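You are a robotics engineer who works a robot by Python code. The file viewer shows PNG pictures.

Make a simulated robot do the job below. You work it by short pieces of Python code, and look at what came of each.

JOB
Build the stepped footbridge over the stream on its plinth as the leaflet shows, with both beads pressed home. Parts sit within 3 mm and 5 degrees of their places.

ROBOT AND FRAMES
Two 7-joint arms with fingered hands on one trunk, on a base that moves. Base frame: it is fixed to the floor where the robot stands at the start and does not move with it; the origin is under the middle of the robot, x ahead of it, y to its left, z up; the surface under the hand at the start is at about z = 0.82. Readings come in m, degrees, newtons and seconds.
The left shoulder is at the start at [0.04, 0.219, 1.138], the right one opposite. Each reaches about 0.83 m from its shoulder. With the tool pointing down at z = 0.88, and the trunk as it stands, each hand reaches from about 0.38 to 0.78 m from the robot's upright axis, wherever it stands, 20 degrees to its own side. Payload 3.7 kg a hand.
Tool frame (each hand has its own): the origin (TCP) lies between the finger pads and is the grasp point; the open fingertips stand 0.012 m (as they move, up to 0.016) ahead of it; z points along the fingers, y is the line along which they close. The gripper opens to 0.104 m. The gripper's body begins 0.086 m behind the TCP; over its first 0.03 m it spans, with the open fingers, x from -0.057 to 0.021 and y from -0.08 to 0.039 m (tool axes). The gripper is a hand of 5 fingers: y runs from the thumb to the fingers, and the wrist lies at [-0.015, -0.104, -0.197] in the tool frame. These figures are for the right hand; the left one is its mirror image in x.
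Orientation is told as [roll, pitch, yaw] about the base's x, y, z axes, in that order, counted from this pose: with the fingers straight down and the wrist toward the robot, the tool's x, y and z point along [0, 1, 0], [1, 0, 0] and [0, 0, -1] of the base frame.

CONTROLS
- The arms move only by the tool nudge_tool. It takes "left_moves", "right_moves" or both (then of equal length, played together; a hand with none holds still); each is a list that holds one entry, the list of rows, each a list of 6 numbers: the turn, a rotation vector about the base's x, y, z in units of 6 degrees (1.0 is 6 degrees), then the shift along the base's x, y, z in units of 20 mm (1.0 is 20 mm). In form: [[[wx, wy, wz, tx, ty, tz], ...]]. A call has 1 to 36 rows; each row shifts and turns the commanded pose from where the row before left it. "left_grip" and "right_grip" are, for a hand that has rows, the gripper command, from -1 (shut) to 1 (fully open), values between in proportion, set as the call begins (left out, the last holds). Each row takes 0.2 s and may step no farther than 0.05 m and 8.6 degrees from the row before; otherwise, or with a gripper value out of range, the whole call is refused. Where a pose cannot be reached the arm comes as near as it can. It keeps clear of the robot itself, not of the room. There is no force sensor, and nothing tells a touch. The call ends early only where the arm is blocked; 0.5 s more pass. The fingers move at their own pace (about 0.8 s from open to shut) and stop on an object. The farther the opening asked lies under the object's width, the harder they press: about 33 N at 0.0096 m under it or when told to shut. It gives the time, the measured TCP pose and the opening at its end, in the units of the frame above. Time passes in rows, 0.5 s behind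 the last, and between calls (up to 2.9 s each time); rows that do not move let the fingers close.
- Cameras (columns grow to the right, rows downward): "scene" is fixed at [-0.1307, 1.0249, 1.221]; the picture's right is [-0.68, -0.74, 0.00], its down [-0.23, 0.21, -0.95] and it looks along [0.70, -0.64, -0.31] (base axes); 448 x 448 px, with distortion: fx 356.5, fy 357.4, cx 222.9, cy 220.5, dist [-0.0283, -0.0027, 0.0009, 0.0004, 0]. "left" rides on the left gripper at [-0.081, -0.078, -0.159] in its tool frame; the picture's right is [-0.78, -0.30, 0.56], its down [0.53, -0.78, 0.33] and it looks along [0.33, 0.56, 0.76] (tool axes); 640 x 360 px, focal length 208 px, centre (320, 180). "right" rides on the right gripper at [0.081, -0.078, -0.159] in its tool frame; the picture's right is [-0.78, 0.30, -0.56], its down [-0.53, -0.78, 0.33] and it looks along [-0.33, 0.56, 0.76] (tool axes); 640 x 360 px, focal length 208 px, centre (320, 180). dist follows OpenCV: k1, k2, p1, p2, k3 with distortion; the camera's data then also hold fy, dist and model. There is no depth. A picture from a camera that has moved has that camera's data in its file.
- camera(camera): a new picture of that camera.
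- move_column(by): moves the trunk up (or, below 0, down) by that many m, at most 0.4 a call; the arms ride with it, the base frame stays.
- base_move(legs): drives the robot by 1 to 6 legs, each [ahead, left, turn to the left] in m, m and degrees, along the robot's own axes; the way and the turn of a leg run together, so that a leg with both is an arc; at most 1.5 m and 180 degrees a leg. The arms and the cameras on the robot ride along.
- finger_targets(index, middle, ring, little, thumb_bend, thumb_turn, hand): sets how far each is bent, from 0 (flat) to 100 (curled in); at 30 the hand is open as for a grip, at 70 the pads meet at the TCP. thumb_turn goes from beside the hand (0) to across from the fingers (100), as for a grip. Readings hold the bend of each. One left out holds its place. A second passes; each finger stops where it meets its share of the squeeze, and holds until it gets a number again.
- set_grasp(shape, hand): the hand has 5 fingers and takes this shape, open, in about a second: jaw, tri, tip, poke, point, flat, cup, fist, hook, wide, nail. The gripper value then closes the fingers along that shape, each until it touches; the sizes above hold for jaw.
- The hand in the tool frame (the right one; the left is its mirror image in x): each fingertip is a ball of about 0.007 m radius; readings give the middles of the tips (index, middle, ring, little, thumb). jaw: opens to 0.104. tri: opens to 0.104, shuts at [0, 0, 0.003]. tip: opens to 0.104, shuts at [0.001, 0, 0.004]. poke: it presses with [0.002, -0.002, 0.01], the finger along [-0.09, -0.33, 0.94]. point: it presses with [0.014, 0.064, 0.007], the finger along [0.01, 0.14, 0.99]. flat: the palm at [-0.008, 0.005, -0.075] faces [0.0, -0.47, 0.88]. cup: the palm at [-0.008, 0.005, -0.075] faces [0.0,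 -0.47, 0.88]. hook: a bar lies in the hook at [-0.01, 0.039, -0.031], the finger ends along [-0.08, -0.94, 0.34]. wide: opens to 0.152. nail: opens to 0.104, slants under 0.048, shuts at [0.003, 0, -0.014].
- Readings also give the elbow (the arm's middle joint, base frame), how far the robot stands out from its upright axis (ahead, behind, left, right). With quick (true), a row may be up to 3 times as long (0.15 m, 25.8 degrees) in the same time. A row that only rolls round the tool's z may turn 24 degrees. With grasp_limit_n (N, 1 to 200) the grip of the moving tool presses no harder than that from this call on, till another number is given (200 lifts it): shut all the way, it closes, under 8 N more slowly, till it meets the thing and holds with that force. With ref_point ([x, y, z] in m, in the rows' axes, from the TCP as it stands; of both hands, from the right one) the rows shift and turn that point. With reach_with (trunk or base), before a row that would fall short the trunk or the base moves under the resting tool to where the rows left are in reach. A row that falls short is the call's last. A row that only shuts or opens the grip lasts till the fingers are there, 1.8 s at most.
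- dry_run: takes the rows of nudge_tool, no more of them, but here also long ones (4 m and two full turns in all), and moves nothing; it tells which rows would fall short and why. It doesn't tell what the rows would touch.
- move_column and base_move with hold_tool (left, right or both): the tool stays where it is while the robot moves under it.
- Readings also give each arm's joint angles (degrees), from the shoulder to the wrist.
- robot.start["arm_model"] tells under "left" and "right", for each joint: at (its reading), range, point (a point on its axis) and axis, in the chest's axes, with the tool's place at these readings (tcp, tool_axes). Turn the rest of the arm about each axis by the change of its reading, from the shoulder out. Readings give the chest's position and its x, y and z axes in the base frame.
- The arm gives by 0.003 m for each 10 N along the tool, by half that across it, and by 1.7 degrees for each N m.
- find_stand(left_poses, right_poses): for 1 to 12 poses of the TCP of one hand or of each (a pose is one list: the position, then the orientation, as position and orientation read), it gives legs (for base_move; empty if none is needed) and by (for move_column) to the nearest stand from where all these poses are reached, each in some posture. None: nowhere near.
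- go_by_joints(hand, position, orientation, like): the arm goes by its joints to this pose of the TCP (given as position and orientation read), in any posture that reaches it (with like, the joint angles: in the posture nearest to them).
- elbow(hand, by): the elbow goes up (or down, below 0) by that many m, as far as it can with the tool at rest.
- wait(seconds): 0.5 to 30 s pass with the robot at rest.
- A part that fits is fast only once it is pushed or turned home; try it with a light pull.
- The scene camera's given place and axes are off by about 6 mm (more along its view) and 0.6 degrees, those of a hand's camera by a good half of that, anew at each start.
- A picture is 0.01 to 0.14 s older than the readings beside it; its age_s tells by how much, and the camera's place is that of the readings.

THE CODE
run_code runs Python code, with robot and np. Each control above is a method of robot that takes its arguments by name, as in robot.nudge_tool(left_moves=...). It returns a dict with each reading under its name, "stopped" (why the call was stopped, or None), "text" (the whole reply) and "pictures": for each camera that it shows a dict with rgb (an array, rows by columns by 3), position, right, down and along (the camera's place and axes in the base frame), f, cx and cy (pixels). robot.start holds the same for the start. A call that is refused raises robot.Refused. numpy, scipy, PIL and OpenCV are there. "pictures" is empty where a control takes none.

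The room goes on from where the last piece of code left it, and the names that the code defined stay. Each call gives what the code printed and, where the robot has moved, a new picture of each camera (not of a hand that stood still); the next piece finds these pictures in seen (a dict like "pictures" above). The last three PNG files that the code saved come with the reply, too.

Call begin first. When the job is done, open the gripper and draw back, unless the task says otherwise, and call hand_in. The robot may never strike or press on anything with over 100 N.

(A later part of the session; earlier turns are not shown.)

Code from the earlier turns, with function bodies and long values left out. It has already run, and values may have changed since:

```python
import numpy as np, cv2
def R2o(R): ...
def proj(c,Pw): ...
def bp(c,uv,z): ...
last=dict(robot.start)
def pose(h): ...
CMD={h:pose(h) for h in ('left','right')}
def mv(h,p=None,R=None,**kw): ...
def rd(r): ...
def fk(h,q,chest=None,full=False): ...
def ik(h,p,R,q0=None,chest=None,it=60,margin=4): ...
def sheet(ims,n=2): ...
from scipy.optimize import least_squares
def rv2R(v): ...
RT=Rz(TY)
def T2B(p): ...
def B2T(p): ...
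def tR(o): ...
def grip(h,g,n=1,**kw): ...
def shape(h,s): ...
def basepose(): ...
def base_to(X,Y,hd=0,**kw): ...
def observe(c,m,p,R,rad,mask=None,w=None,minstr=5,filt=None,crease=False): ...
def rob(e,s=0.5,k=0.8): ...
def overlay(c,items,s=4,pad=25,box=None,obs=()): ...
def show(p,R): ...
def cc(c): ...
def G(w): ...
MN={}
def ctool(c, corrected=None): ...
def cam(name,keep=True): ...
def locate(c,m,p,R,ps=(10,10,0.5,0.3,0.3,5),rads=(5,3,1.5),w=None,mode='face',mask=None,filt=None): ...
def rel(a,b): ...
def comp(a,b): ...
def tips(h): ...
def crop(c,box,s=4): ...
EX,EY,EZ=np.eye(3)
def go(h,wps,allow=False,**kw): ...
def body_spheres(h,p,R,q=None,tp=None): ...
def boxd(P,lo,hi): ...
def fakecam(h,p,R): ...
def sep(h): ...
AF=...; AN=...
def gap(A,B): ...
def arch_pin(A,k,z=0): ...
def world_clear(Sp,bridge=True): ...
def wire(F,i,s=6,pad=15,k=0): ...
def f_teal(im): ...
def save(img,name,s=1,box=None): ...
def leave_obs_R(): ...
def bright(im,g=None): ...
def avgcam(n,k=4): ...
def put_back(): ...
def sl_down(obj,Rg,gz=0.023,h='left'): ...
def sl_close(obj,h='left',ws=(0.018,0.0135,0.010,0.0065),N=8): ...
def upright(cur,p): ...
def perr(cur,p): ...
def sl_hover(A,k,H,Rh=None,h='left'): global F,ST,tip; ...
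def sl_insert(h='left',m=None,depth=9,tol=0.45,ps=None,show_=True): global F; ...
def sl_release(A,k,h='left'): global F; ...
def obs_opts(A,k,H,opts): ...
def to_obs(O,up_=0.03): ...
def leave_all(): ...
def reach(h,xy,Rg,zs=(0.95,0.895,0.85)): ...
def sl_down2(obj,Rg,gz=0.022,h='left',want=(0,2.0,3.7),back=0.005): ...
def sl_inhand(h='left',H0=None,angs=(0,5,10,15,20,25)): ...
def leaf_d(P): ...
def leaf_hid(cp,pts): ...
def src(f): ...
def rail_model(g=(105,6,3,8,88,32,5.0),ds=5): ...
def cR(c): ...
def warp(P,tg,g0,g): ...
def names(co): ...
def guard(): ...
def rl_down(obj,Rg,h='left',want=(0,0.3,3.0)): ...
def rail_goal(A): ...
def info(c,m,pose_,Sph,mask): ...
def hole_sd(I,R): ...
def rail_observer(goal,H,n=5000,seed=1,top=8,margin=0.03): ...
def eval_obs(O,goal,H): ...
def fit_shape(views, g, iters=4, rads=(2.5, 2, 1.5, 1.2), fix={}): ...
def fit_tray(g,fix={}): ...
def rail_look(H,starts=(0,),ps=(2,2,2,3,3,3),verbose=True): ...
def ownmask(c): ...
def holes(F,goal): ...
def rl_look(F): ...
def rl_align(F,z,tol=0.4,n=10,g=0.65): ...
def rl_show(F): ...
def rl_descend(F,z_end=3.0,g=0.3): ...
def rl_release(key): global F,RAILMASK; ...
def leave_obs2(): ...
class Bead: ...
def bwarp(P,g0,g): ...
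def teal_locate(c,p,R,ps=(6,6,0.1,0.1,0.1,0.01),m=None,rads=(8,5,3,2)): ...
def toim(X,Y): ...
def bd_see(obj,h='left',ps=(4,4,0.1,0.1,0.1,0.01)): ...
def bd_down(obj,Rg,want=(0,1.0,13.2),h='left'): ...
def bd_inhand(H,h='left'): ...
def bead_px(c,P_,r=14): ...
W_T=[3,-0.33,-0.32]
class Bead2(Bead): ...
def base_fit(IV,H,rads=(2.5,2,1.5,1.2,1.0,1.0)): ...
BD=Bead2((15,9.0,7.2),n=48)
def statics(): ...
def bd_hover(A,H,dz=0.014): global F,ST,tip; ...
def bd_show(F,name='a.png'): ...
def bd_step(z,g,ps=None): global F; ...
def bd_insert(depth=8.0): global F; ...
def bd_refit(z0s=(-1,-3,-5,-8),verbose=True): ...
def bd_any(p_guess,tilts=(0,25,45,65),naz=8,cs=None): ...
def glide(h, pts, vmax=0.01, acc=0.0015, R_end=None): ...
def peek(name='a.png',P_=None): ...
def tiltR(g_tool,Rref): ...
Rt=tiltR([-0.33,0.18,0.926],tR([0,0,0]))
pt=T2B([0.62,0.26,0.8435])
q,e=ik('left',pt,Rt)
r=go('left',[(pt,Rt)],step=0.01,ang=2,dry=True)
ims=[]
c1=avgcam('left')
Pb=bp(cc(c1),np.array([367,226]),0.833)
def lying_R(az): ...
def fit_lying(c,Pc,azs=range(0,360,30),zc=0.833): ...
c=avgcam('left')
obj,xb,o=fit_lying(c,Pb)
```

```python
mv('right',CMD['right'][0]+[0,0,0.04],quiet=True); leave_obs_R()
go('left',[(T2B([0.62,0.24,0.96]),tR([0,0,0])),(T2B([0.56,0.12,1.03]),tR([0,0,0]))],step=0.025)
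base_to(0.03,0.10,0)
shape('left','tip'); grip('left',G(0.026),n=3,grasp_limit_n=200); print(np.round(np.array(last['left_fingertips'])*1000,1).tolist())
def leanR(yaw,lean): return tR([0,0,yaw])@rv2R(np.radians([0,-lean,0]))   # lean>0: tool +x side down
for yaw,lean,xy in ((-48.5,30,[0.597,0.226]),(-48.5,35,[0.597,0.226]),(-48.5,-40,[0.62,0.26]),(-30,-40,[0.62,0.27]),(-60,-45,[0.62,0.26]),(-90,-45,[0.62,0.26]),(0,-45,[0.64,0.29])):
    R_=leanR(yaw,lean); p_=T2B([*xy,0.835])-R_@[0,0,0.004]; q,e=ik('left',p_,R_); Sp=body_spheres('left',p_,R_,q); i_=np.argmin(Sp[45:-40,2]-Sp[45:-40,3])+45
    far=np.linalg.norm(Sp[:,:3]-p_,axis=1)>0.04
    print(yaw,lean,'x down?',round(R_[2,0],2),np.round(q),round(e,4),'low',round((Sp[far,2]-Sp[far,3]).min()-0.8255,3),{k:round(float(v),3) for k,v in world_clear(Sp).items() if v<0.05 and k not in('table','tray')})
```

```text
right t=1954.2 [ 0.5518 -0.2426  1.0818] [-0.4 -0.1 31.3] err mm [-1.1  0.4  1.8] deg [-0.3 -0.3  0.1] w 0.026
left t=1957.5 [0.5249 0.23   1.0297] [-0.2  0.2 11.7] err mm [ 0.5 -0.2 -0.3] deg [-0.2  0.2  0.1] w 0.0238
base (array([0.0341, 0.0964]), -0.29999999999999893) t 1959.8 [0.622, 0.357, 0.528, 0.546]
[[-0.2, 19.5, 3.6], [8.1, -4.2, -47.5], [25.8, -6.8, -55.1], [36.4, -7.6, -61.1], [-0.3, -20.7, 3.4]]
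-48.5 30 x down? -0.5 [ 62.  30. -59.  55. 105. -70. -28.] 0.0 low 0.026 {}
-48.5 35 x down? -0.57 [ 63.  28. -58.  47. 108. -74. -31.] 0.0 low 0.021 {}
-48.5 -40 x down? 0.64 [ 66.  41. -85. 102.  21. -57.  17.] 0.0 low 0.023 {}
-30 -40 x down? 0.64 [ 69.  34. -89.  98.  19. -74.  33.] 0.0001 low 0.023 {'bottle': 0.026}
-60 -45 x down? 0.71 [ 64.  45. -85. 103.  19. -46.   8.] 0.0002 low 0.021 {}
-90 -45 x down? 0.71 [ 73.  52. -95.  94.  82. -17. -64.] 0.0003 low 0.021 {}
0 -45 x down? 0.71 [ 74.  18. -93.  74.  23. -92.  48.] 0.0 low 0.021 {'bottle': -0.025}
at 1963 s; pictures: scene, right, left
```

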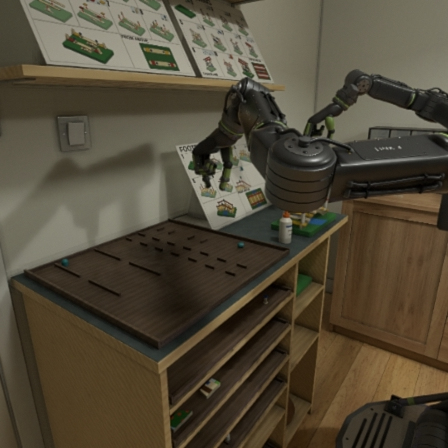

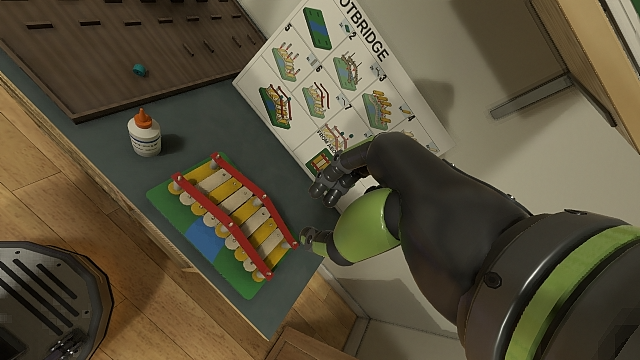

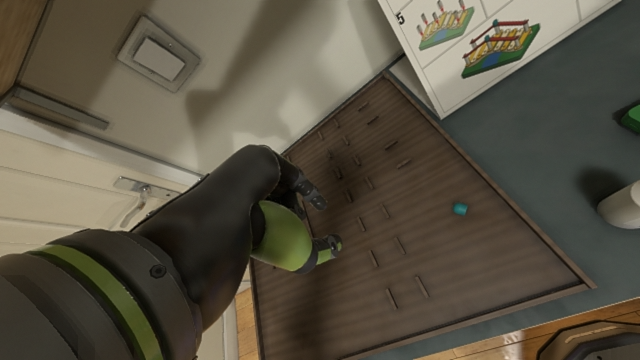

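```python
W_TL=[1.6,-0.6,-0.6]
def see_lying(xb,zc=0.833):
    c=cam('left'); cm=cc(c); x=np.array(xb,float); x0=x.copy()
    def ps_(x): R=lying_R(x[2]); return T2B([x[0]*1e-3,x[1]*1e-3,zc])-R[:,2]*0.0075,R
    q=dict(cm); q['f32']=f_teal(cm['rgb'].astype(np.float32))[...,None]
    for rad,cq,w_,ms in ((6,q,[-1],15),(4,q,[-1],15),(2,cm,W_TL,5),(1.5,cm,W_TL,5),(1.2,cm,W_TL,5)):
        o=observe(cq,BD,*ps_(x),rad,ownmask(c),w_,minstr=ms,crease='sil')
        s_=least_squares(lambda x:np.r_[rob(((proj(cm,o['P']@ps_(x)[1].T+ps_(x)[0])-o['uv'])*o['nn']).sum(1)),(x-x0)/[5,5,6]],x); x=s_.x
    return x,ps_(x),c,o
Rg=leanR(xb[2]-90,32); TP=np.array([0,0,0.0035])
def pinch_goal(x): a=lying_R(x[2])[:,2]; return T2B([x[0]*1e-3,x[1]*1e-3,0.8255+0.0096])-a*0.0008
go('left',[(T2B([0.60,0.25,0.95]),leanR(-25,10)),(pinch_goal(xb)-Rg@TP+[0,0,0.035],Rg)],step=0.02,ang=6)
for dz in (18,8,2.5,0,0,0,0):
    xb,obj,c,o=see_lying(xb); T_=ctool(c); e=pinch_goal(xb)+[0,0,dz*1e-3]-(T_[0]+T_[1]@TP); print(np.round(xb,1),len(o['P']),'err tool',np.round(T_[1].T@e*1000,1),'dz',round(e[2]*1000,1))
    if dz==0 and np.abs(e).max()<0.0007: break
    mv('left',CMD['left'][0]+e*(1 if dz else 0.75),step=0.005,quiet=True)
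xb,obj,c,o=see_lying(xb); print(np.round(xb,1),tips('left'),np.round(rel(ctool(c),obj)[0]*1000,1))
save(bright(wire(dict(cams=[cc(c)],items=[(BD,*obj)],O=[[o]]),0,s=10,pad=30),1.8),'a.png')
```

```text
left t=1966.2 [0.54   0.3407 0.8735] [-32.    0.1 -37. ] err mm [-0.2 -1.9  0.4] deg [ 0.1  0.1 -0.1] w 0.0249
[594.3 225.   40.9] 21 err tool [ 7.5 -2.3 14.3] dz -16.1
[595.2 224.1  39.3] 35 err tool [ 5.5  1.  10.3] dz -11.7
[595.4 224.1  38.8] 44 err tool [2.9 0.4 5.6] dz -6.3
[594.1 225.3  39.2] 47 err tool [ 0.6 -0.4  0.5] dz -0.7
[594.1 225.2  38.9] [[-0.2, 19.5, 3.6], [8.1, -4.2, -47.5], [-0.3, -20.7, 3.4]] [-4.  -0.6  9.3]
at 1970 s; pictures: scene, left, a.png
```

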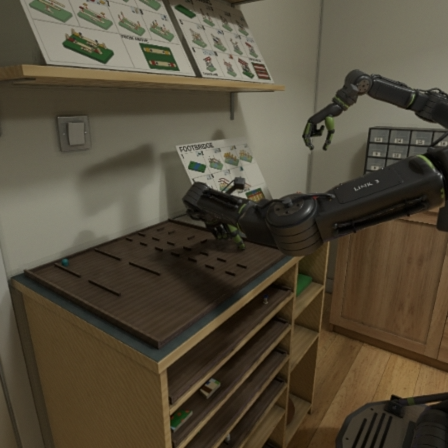

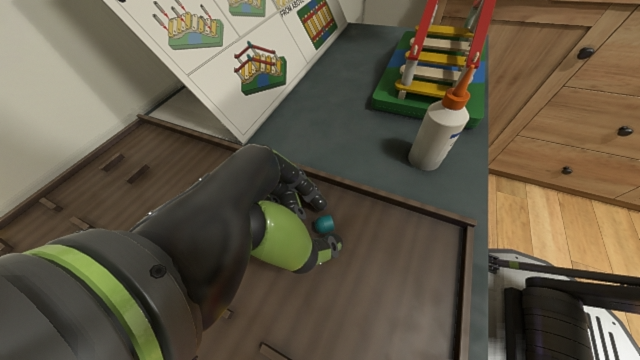

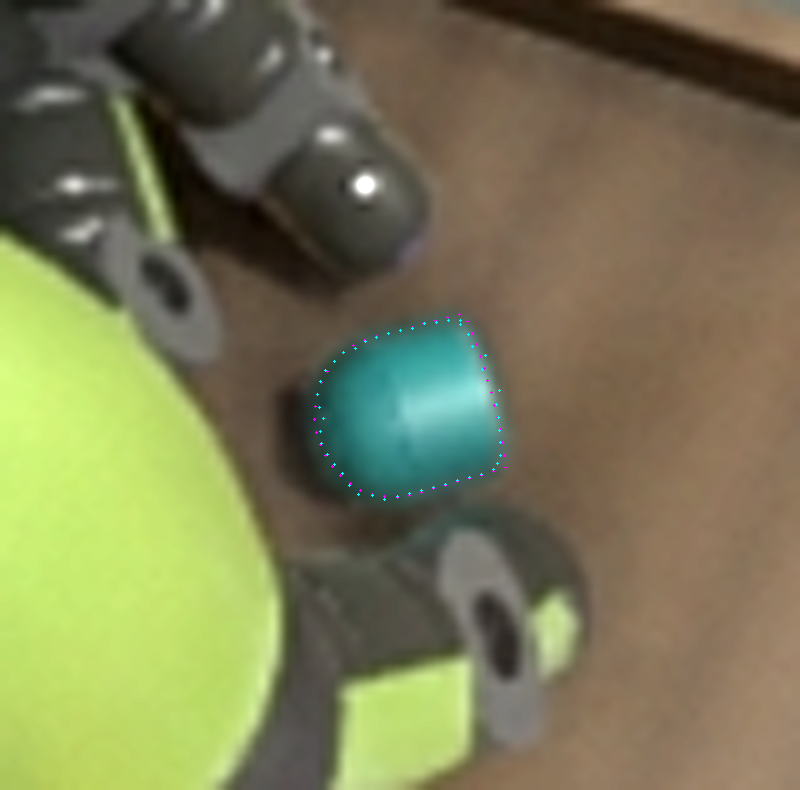

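```python
mv('left',CMD['left'][0]-[0,0,0.0013],step=0.001,quiet=True); print(pose('left')[0][2]+(Rg@TP)[2]-0.8255)
xb,obj,c,o=see_lying(xb); HL=rel(ctool(c),obj)
for w_ in (0.019,0.0145,0.0105):
    grip('left',G(w_),n=2,grasp_limit_n=6); print(w_,round(sep('left'),1),tips('left'))
def bd_in2(H,ps=(1.5,1.5,1,5,5,5)):
    c=cam('left'); p,R=comp(ctool(c),H); p,R,o=teal_locate(c,p,R,ps=(2,2,1,0.5,0.5,0.5),rads=(5,3)); p,R,o=locate(c,BD,p,R,ps=ps,w=W_TL,mode='sil',rads=(2,1.5))
    H=rel(ctool(c),(p,R)); print('H',np.round(H[0]*1000,1),np.round(H[1][:,2],2),'ctr',np.round((H[0]+H[1][:,2]*0.0075)*1000,1),o['n'],round(o['e'],2),round(sep('left'),1))
    return H,bright(wire(dict(cams=[cc(c)],items=[(BD,p,R)],O=[[o]]),0,s=10,pad=22),1.8)
HL,a=bd_in2(HL)
mv('left',CMD['left'][0]+[0,0,0.010],step=0.003,quiet=True)
HL,b=bd_in2(HL); save(sheet([a,b]),'a.png')
```

```text
0.01023183166345254
0.019 26.2 [[-1.1, 13.1, 1.8], [8.9, -3.9, -55.6], [-0.2, -13.1, 1.1]]
0.0145 26.0 [[-1.1, 13.1, 1.8], [8.2, -1.7, -58.7], [-0.4, -12.9, 1.8]]
0.0105 25.6 [[-1.1, 13.1, 1.8], [8.2, -1.7, -58.7], [-0.1, -12.5, 1.8]]
H [-4.3  1.7 10.1] [ 0.86  0.04 -0.51] ctr [2.2 2.  6.2] 33 0.2 25.6
H [-4.   2.  10.8] [ 0.88  0.03 -0.48] ctr [2.6 2.3 7.2] 33 0.15 25.6
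at 1974 s; pictures: scene, left, a.png
```

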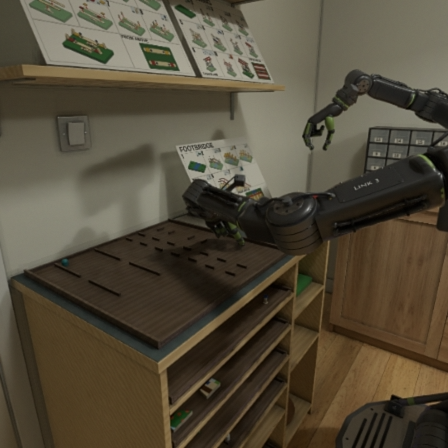

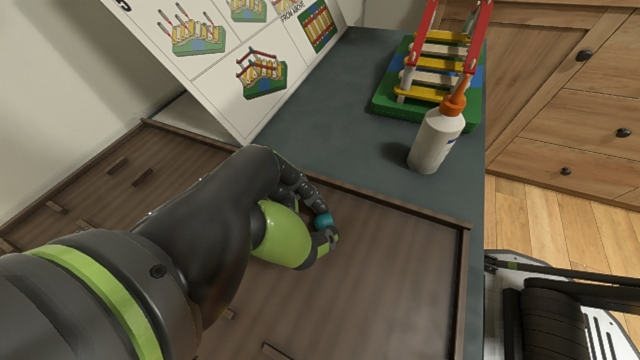

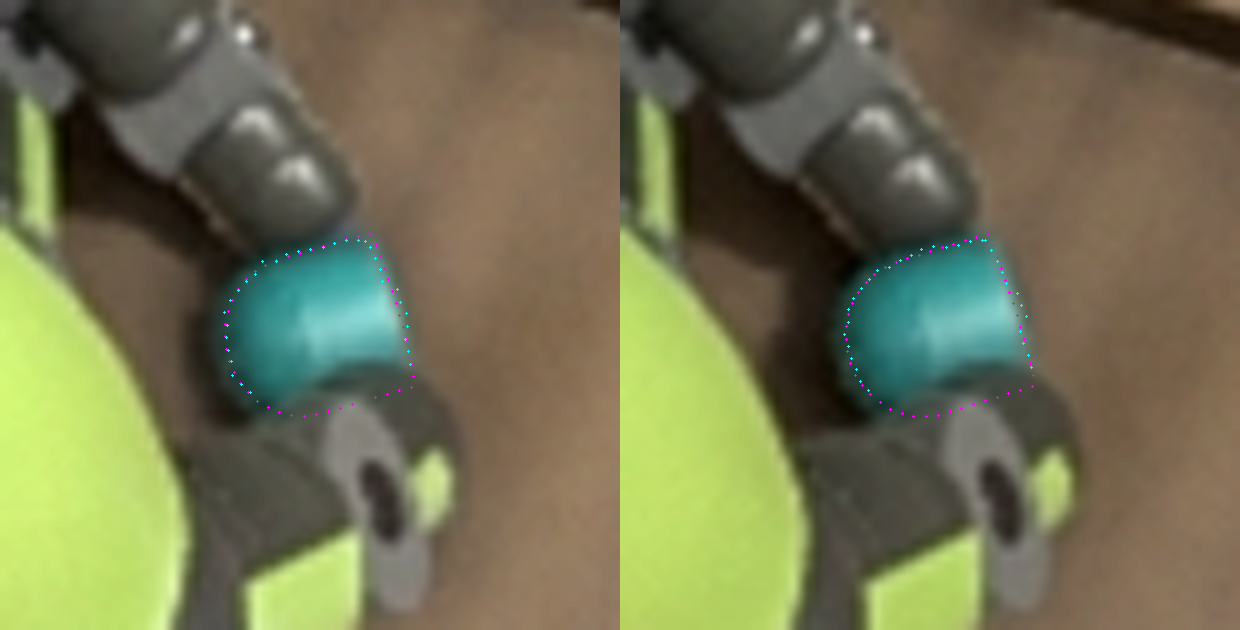

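```python
Rr=leanR(-54,-48); cb=HL[0]+HL[1][:,2]*0.0075
wps=[]
for t in np.linspace(0,1,9)[1:]:
    R_=leanR(-49-5*t,32-80*t); wps.append((T2B([0.594+0.03*t,0.225+0.03*t,0.8255+0.020])-R_@cb,R_))
r=go('left',wps,step=0.02,ang=4,dry=True); assert 'every row' in r['text']
q,e=ik('left',*wps[-1]); print({k:round(float(v),3) for k,v in world_clear(body_spheres('left',*wps[-1],q)).items() if v<0.08})
go('left',wps,step=0.02,ang=4)
HL,a=bd_in2(HL); cur=comp(pose('left'),HL); print(np.round(B2T(cur[0]),4),np.round(RT.T@cur[1][:,2],2)); save(a,'a.png')
```

```text
24 every row is in reach
left fingertips at the last pose, as now bent (base frame): [[0.563, 0.362, 0.847], [0.526, 0.344, 0.895], [0.528, 0.35, 0.913], [0.531, 0.354, 0.923], [0.545, 0.38, 0.848]]
{'table': 0.017, 'tray': -0.026, 'bottle': 0.052}
left t=1979.0 [0.553  0.3704 0.8491] [ 48.    0.  -42.5] err mm [-0.5 -1.2  0.7] deg [-0.   0.  -0.1] w 0.0211
H [-2.8  2.  11.4] [ 0.83  0.04 -0.55] ctr [3.5 2.3 7.3] 32 0.13 26.5
[0.6228 0.2539 0.8394] [0.14 0.06 0.99]
at 1979 s; pictures: scene, left, a.png
```

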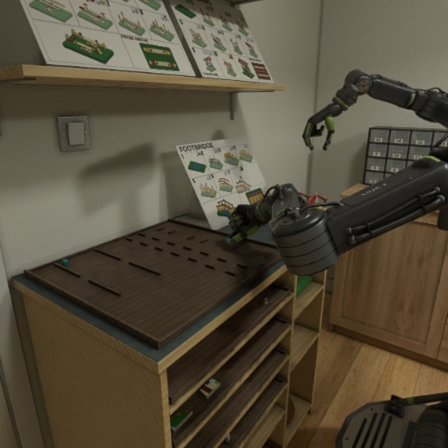

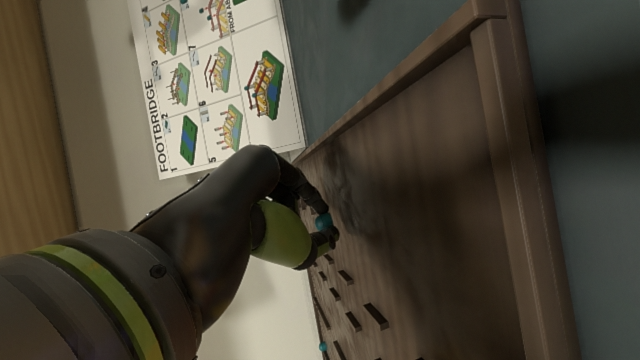

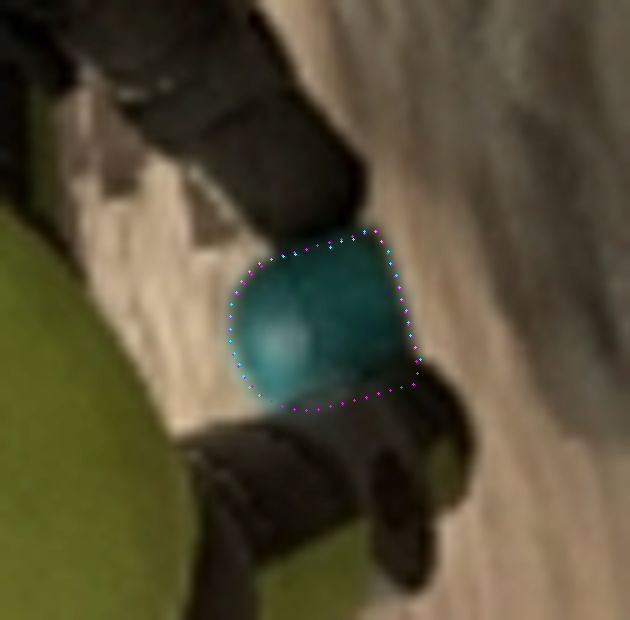

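```python
mv('left',CMD['left'][0]-[0,0,0.0125],step=0.003,quiet=True)
HL,a=bd_in2(HL); cur=comp(pose('left'),HL); print(np.round(B2T(cur[0]),4),np.round(RT.T@cur[1][:,2],2))
grip('left',G(0.030),n=3); print(sep('left'))
b=peek()
mv('left',CMD['left'][0]+[0,0,0.03],step=0.008,quiet=True)
go('left',[(T2B([0.625,0.255,0.885]),tR([0,0,-20]))],step=0.02,ang=6)
obj,c,o=bd_see((T2B([*B2T(cur[0])[:2],0.8255]),RT.copy())); print(show(*obj),o['n'],o['e'])
save(sheet([a,b,bright(overlay(cc(c),[(BD,*obj)],10,obs=[o],pad=20),1.5)]),'a.png')
```

```text
H [-2.   2.5 12.8] [ 0.8   0.04 -0.6 ] ctr [4.  2.9 8.3] 35 0.13 25.9
[0.6231 0.2535 0.8274] [0.1  0.02 0.99]
42.0
left t=1985.8 [0.5608 0.3748 0.8844] [ 0.2 -0.2 -8.7] err mm [-0.2 -0.7 -0.6] deg [ 0.2 -0.2 -0.3] w 0.0313
(array([620.6, 251.5, 825.5]), array([ 0., -0., -0.])) 44 0.20211012974175946
at 1986 s; pictures: scene, left, a.png
```

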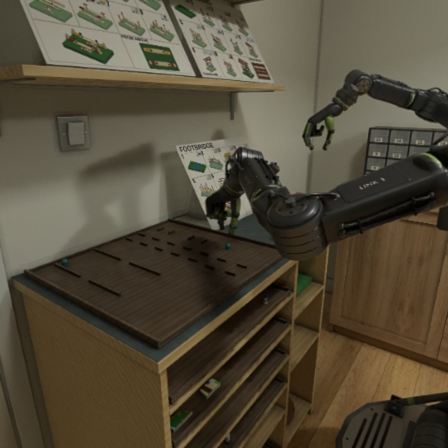

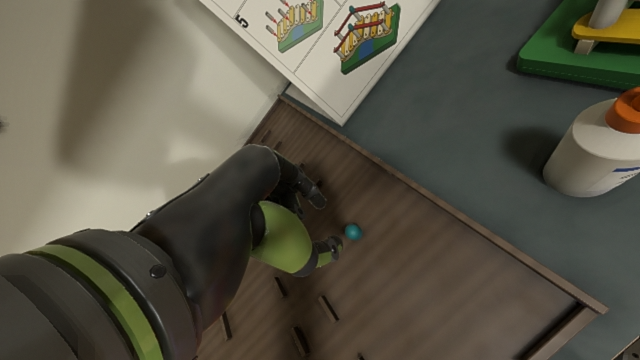

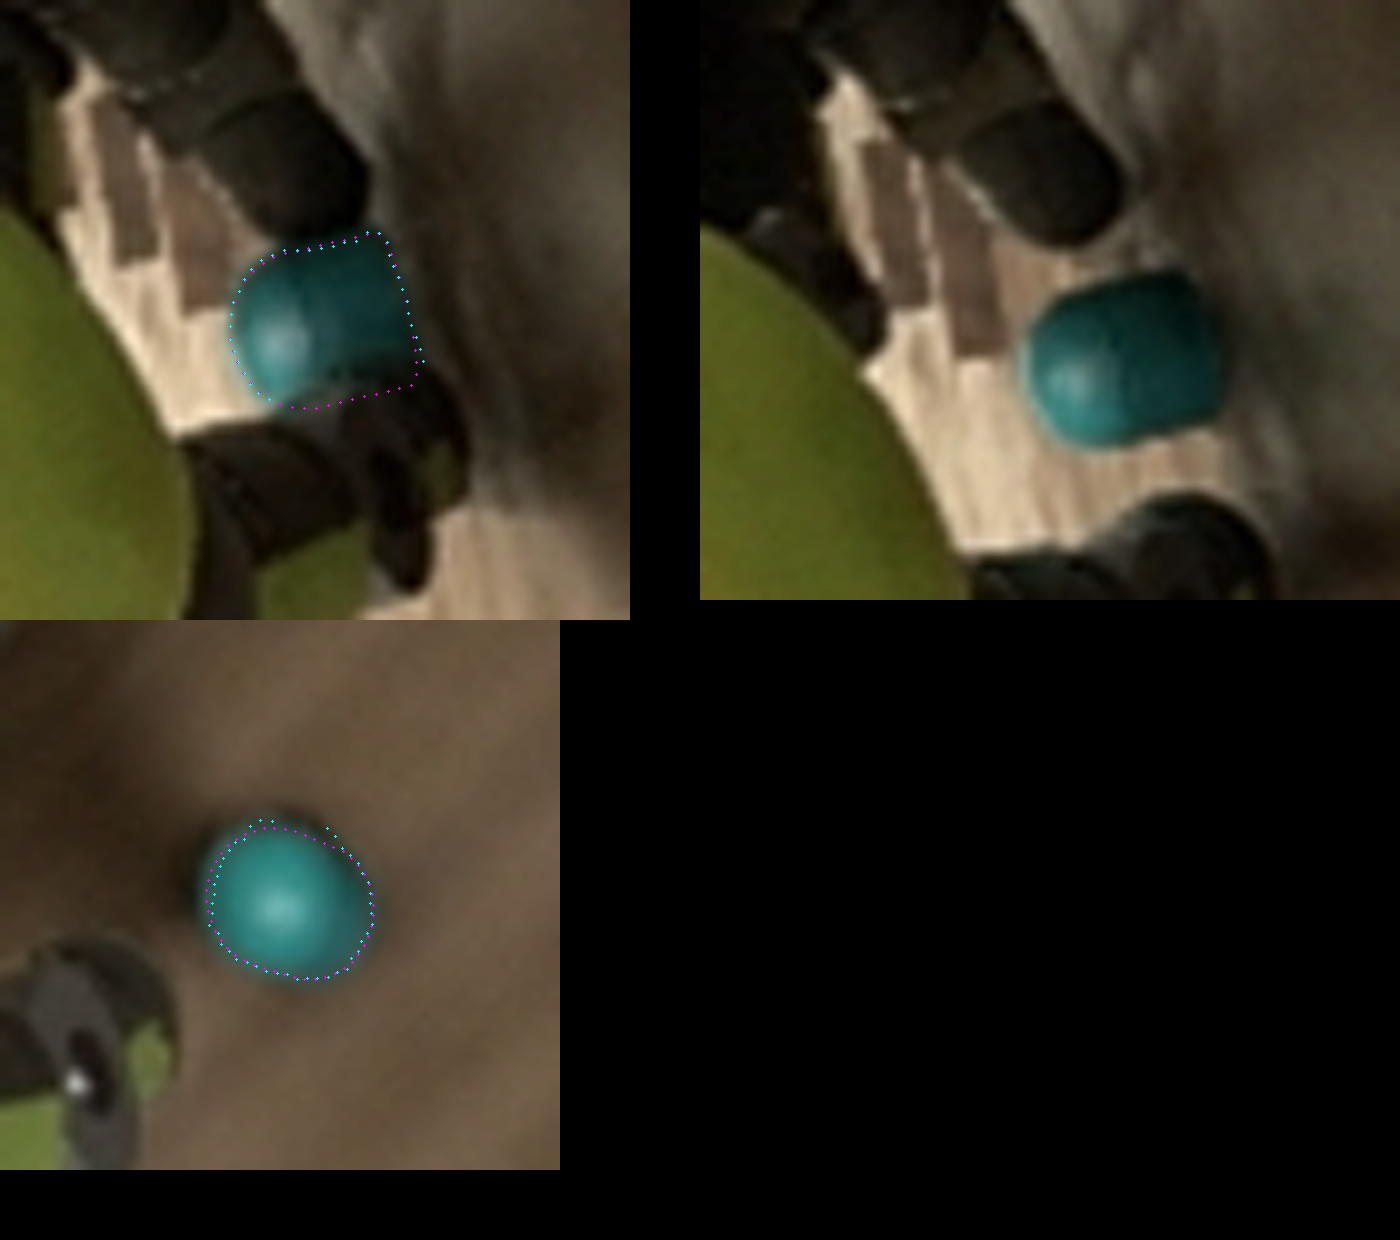

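```python
shape('left','tri'); grip('left',G(0.024),n=3,grasp_limit_n=200); print(tips('left'))
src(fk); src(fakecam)
def chest_at(X,Y,hd=0):
    b=last['robot x, y, heading']; cp=np.array(last['chest position'] if 'chest position' in last else [0,0,0]); return None
print([k for k in last.keys()])
```

```text
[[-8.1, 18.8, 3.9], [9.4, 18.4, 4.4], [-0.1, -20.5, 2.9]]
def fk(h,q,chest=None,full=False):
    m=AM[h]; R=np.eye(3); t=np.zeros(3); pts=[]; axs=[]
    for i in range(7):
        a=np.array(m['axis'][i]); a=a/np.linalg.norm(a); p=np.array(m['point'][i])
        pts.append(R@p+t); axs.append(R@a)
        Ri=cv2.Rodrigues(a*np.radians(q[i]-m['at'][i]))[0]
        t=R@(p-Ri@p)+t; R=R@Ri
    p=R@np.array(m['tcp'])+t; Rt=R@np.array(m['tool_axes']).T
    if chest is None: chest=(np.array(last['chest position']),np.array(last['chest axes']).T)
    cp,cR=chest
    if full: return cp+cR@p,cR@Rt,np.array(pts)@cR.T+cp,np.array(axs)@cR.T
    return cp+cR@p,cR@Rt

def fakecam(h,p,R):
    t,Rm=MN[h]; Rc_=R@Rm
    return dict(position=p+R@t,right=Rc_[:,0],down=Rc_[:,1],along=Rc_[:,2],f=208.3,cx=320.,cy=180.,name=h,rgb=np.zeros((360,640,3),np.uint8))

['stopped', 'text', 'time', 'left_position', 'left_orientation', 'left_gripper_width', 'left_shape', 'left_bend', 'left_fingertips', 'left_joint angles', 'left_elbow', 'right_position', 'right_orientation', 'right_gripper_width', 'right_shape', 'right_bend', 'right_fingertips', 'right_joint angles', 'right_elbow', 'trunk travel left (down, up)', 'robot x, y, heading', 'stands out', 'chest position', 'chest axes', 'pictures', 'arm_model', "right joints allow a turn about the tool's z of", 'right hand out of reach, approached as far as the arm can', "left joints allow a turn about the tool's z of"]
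at 1989 s; pictures: scene, left
```

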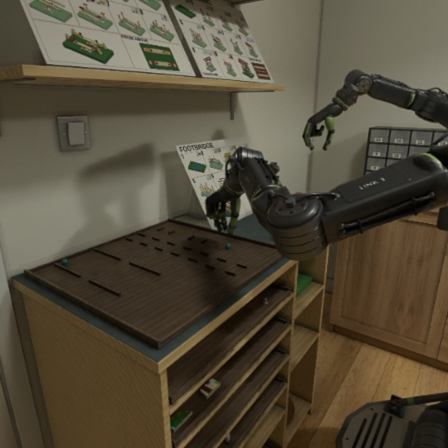

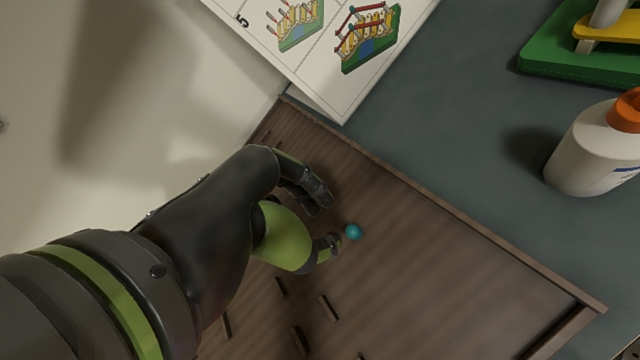

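```python
bpz=basepose(); dch=T2B([0.0-bpz[0][0],-0.12-bpz[0][1],0]); CH=(np.array(last['chest position'])+dch,np.array(last['chest axes']).T)
def body_at(h,p,R,q):
    Sp=body_spheres(h,p,R); pts=fk(h,q,CH,True)[2]
    return np.r_[Sp,np.array([np.r_[pts[5]*(1-t)+pts[3]*t,0.05+0.02*t] for t in np.linspace(0,1,7)]+[np.r_[pts[3]*(1-t)+pts[1]*t,0.06] for t in np.linspace(0.2,0.8,4)])]
def bridge_d(Sp):
    P=B2T(Sp[:,:3]); d=[boxd(P,[0.465,-0.215,0],[0.61,0.04,0.845])]
    for k in range(0,11):
        y=k*0.0105; d.append(boxd(P,[0.49,-0.088-y-0.008,0],[0.586,-0.088+y+0.008,0.945-y*0.40]))
    return (np.min(d,0)-Sp[:,3]).min()
def low_observer(A,n=40000,seed=0,top=8):
    rng=np.random.default_rng(seed); tp=arch_pin(A,0,50); mk=cv2.dilate(ownmask(cam('right',False)),np.ones((9,9),np.uint8))
    hps=[(tp+[0,0,dz],tR([0,0,0])) for dz in (0.003,0.03)]; hs=np.concatenate([body_at('left',p,R,ik('left',p,R,q0=[80,17,-70,75,50,-84,48],chest=CH)[0]) for p,R in hps]); t,Rm=MN['right']; cand=[]
    for i in range(n):
        az=np.radians(rng.uniform(5,40)); el=np.radians(rng.uniform(0,12)); d=rng.uniform(0.11,0.22)
        cp=tp+RT@np.array([-np.sin(az)*np.cos(el),-np.cos(az)*np.cos(el),np.sin(el)])*d
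        o=[rng.uniform(-30,50),rng.uniform(-70,-10),rng.uniform(0,90)]; R=tR(o); p=cp-R@t; Rc=R@Rm; v=Rc.T@(tp-cp)
        if v[2]<0.03: continue
        uv=np.array([320,180])+208*v[:2]/v[2]
        if not(50<uv[0]<590 and 60<uv[1]<310) or mk[int(uv[1]),int(uv[0])]: continue
        Sp=body_spheres('right',p,R); wc=world_clear(Sp,bridge=False)
        if min(wc.values())<0.02 or bridge_d(Sp)<0.018 or gap(Sp,hs)<0.03: continue
        cand.append((v[2]+0.003*np.degrees(el),p,o,d,np.degrees(az),np.degrees(el),uv))
    cand.sort(key=lambda a:a[0]); print(len(cand)); out=[]
    for sc,p,o,d,az,el,uv in cand[:150]:
        q,e=ik('right',p,tR(o),q0=[62,32,-55,65,110,-45,-55],chest=CH,margin=8)
        if e>1e-3: continue
        Sp=body_at('right',p,tR(o),q); wc=world_clear(Sp,bridge=False)
        if min(wc.values())<0.02 or gap(Sp,hs)<0.03: continue
        out.append((p,tR(o))); print(round(sc,3),np.round(B2T(p),3),np.round(o),'d %.3f az %.0f el %.0f'%(d,az,el),np.round(uv),np.round(q),'clr',round(min(wc.values()),3),round(bridge_d(Sp),3),round(gap(Sp,hs),3))
        if len(out)>=top: break
    return out
LOF=low_observer(AF,n=30000); LON=low_observer(AN,n=30000)
```

```text
3655
0.077 [ 0.731 -0.123  0.933] [  0. -61.  49.] d 0.116 az 8 el 3 [63. 69.] [  55.    2.  -24.   34.  128.  -40. -106.] clr 0.05 0.018 0.074
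0.084 [ 0.726 -0.147  0.953] [-11. -66.  57.] d 0.137 az 10 el 1 [62. 70.] [  52.    4.  -20.   40.  130.  -42. -111.] clr 0.063 0.023 0.086
0.084 [ 0.716 -0.132  0.877] [ 27. -47.  25.] d 0.123 az 10 el 3 [70. 78.] [ 53.   7. -35.  38. 124. -32. -78.] clr 0.03 0.022 0.09
0.088 [ 0.724 -0.104  0.951] [  3. -66.  50.] d 0.110 az 9 el 6 [ 73. 126.] [  58.   -0.  -22.   27.  132.  -47. -110.] clr 0.065 0.021 0.062
0.088 [ 0.706 -0.169  0.915] [ 31. -58.   7.] d 0.128 az 25 el 3 [ 54. 128.] [ 38.   7. -21.  62. 118. -17. -82.] clr 0.05 0.02 0.091
0.088 [ 0.715 -0.163  0.94 ] [ -7. -64.  48.] d 0.139 az 17 el 0 [89. 71.] [  44.    8.  -22.   54.  124.  -30. -102.] clr 0.068 0.021 0.088
0.089 [ 0.723 -0.137  0.948] [ -7. -63.  50.] d 0.117 az 16 el 5 [72. 90.] [  48.    5.  -24.   50.  123.  -30. -101.] clr 0.065 0.022 0.069
0.089 [ 0.726 -0.105  0.942] [ 13. -64.  41.] d 0.111 az 9 el 7 [ 64. 132.] [  58.   -1.  -22.   26.  132.  -46. -107.] clr 0.06 0.023 0.067
1121
0.077 [ 0.668 -0.123  0.933] [  0. -61.  49.] d 0.116 az 8 el 3 [63. 69.] [ 41.  12. -30.  65. 121. -27. -89.] clr 0.071 0.018 0.074
0.079 [ 0.637 -0.174  0.965] [-22. -68.  50.] d 0.121 az 31 el 1 [86. 85.] [ 43.  31. -57.  89.  93.  19. -53.] clr 0.074 0.031 0.07
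0.079 [ 0.659 -0.145  0.951] [ -6. -67.  49.] d 0.126 az 15 el 1 [67. 83.] [ 35.  11. -23.  72. 120. -26. -96.] clr 0.069 0.021 0.079
0.079 [ 0.659 -0.121  0.975] [-26. -69.  74.] d 0.118 az 10 el 2 [67. 93.] [  39.    8.  -22.   66.  126.  -35. -106.] clr 0.072 0.018 0.063
0.081 [ 0.651 -0.146  0.957] [ -2. -69.  42.] d 0.120 az 21 el 1 [ 75. 114.] [ 31.   8. -20.  77. 119. -23. -95.] clr 0.06 0.025 0.075
0.083 [ 0.635 -0.161  0.954] [-18. -65.  46.] d 0.113 az 35 el 1 [128. 101.] [ 48.  32. -66.  90. 108.  23. -62.] clr 0.073 0.019 0.059
0.083 [ 0.652 -0.131  0.971] [-16. -70.  59.] d 0.115 az 18 el 3 [ 76. 118.] [  34.    8.  -21.   74.  121.  -27. -100.] clr 0.067 0.023 0.063
0.084 [ 0.663 -0.147  0.953] [-11. -66.  57.] d 0.137 az 10 el 1 [62. 70.] [ 38.  12. -24.  68. 125. -31. -99.] clr 0.078 0.024 0.086
at 1989 s; pictures: none, as the robot has not moved
```

```python
W_T=W_TL
Rg=tR([0,0,0]); go('left',[(T2B([0.6206,0.2515,0.875]),Rg)],step=0.02,ang=6)
obj,c,o=bd_see(obj); obj=bd_down(obj,Rg,want=(0,1.8,12.8)); print(pose('left')[0][2])
c=cam('left'); HL=rel(ctool(c),obj)
```

```text
left t=1990.2 [0.5573 0.3698 0.8756] [-0.1  0.  11.9] err mm [-0.1 -1.4  0.6] deg [-0.1 -0.   0.3] w 0.0234
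  seen [ 0.9 -0.3 49. ] 47 0.23 [620.5 251.  825.5] 0.8756
  seen [-0.9  1.1 30.7] 35 0.38 [619.5 249.6 825.4] 0.8565
  seen [ 1.3  1.8 21.2] 40 0.27 [619.6 252.1 825.4] 0.8475
  seen [ 0.   2.6 16.3] 37 0.25 [620.  251.5 825.4] 0.8406
  seen [-1.4  1.5 12.5] 39 0.3 [619.6 251.1 825.4] 0.8384
  seen [-1.   2.1 13. ] 40 0.34 [620.7 250.2 825.4] 0.839
  seen [ 0.1  1.8 12.5] 33 0.33 [620.3 251.  825.4] 0.8384
0.8384
at 1995 s; pictures: scene, left, a.png
```

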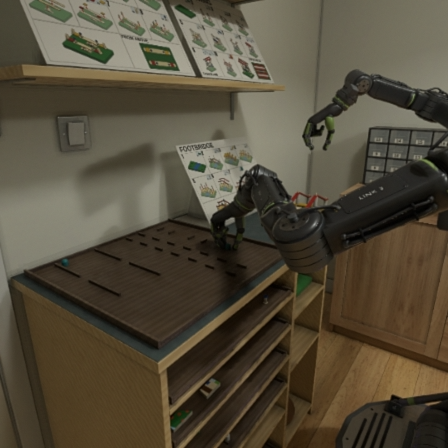

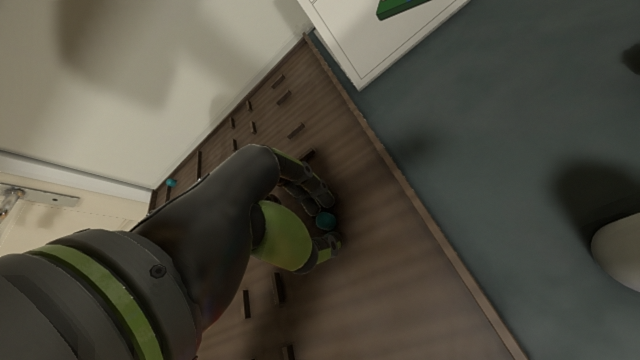

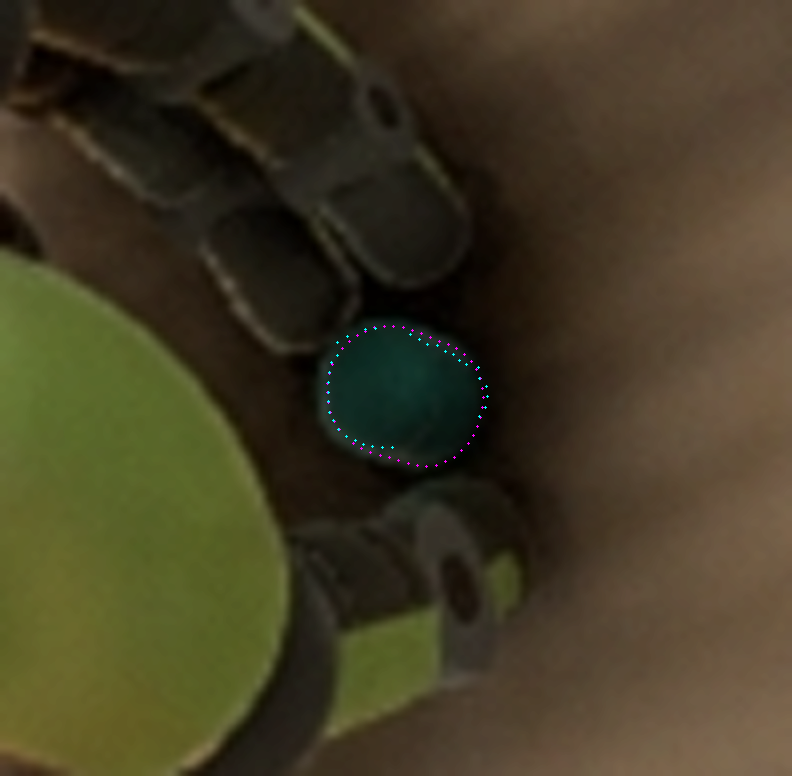

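```python
for w_ in (0.018,0.0145,0.011,0.0075):
    grip('left',G(w_),n=2,grasp_limit_n=8); print(w_,round(sep('left'),1),tips('left'))
a=peek()
grip('left',G(0.003),n=3,grasp_limit_n=20); print(round(sep('left'),1),tips('left'))
b=peek()
mv('left',CMD['left'][0]+[0,0,0.015],step=0.004,quiet=True); print(round(sep('left'),1),tips('left'))
d_=peek(); rd(robot.wait(seconds=4)); e_=peek(); print(round(sep('left'),1),tips('left'))
save(sheet([a,b,d_,e_]),'a.png')
```

```text
0.018 32.2 [[-7.6, 14.8, 4.1], [9.0, 16.1, 4.6], [0.2, -16.8, 2.9]]
0.0145 24.8 [[-8.3, 11.2, 2.9], [9.0, 14.1, 3.5], [-1.4, -12.2, 2.2]]
0.011 23.0 [[-8.5, 11.1, 4.8], [8.2, 12.5, 3.7], [-0.2, -11.2, 1.6]]
0.0075 23.3 [[-8.5, 11.1, 4.8], [8.3, 11.7, 3.3], [0.2, -11.9, 3.3]]
20.3 [[-7.8, 8.7, 3.0], [9.1, 11.7, 3.0], [-0.8, -10.1, 2.0]]
20.0 [[-9.8, 9.0, 3.3], [9.1, 11.7, 3.0], [-0.3, -9.7, 1.4]]
19.9 [[-8.8, 6.3, 2.1], [7.2, 13.3, 4.5], [0.2, -10.1, 2.2]]
at 2005 s; pictures: scene, left, a.png
```

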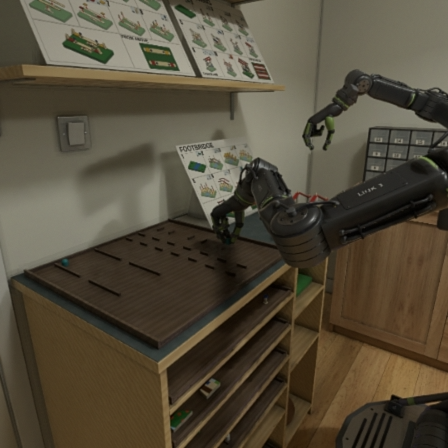

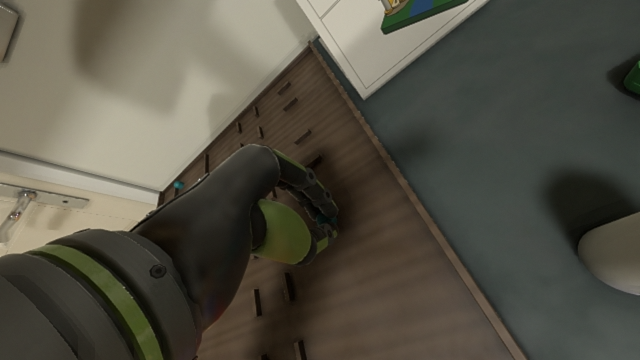

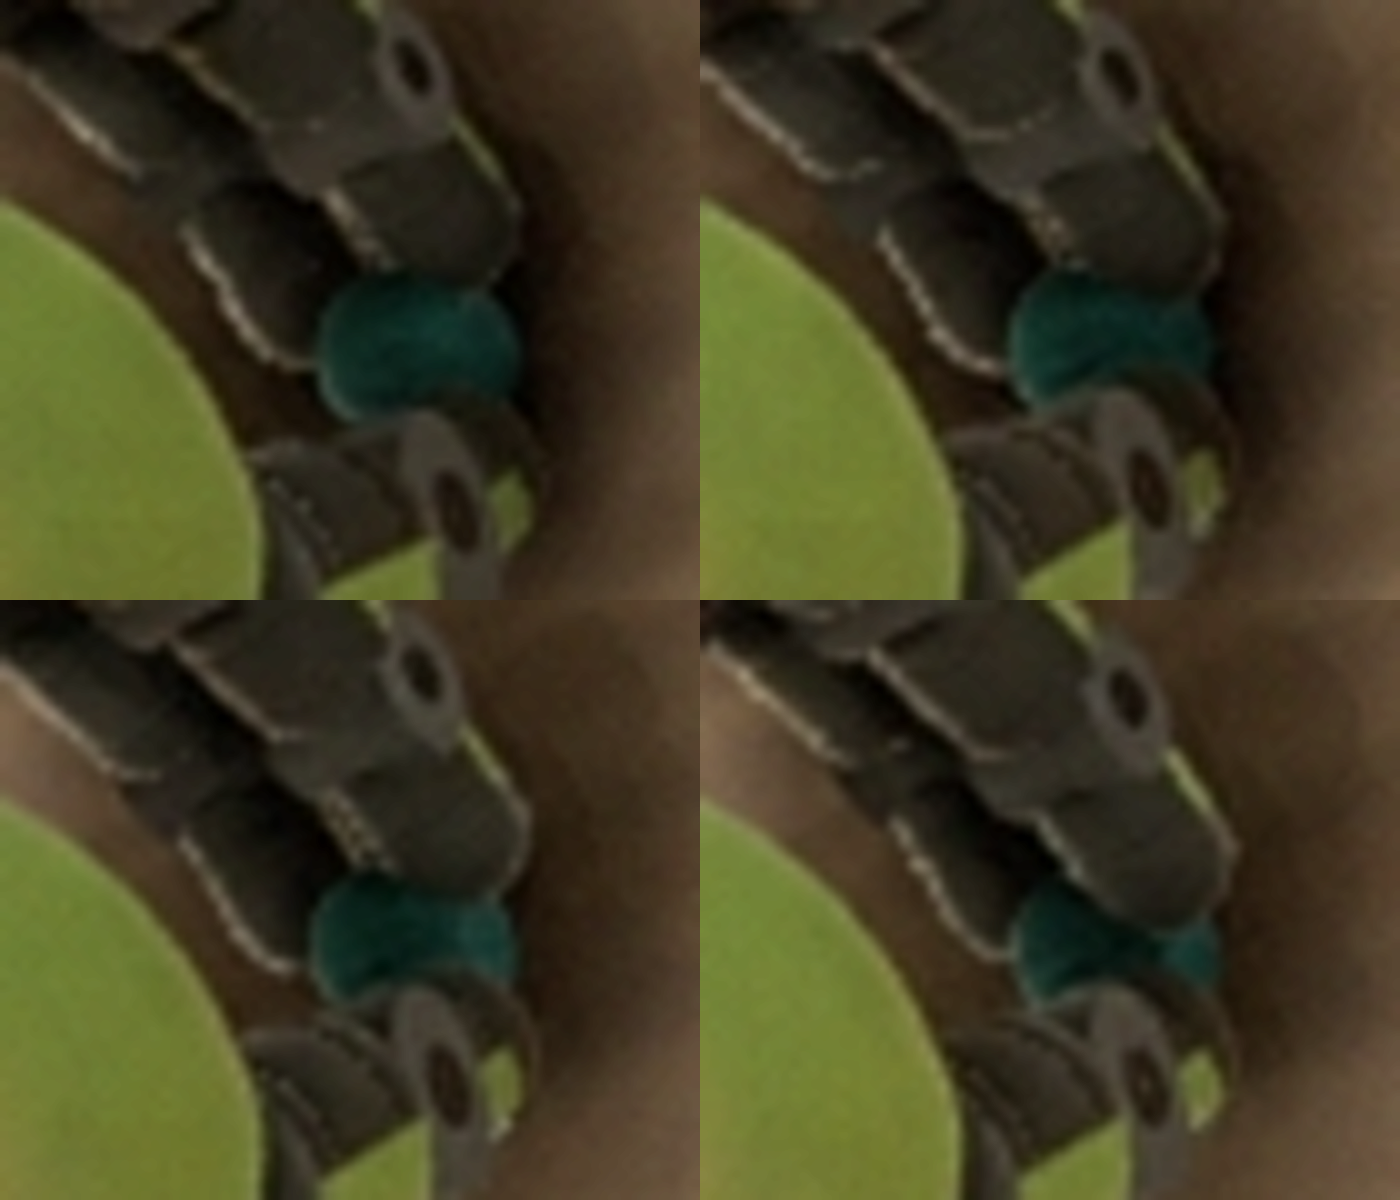

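```python
mv('left',CMD['left'][0]-[0,0,0.0135],step=0.007,quiet=True); a=peek(); print(tips('left'))
grip('left',G(0.024),n=3); b=peek(); print(tips('left'))
mv('left',CMD['left'][0]+[0,0,0.02],step=0.007,quiet=True)
obj,c,o=bd_see(obj); print(show(*obj),o['n'],o['e'])
save(sheet([a,b,bright(overlay(cc(c),[(BD,*obj)],10,obs=[o],pad=20),1.8)]),'a.png')
```

```text
[[-7.7, 7.0, 2.8], [10.6, 12.0, 3.4], [-1.0, -8.2, 2.4]]
[[-7.7, 19.3, 4.5], [9.2, 19.0, 4.3], [0.5, -20.9, 3.1]]
(array([624.8, 253.5, 825.4]), array([ 0., -0., -0.])) 44 0.2817994831149403
at 2008 s; pictures: scene, left, a.png
```

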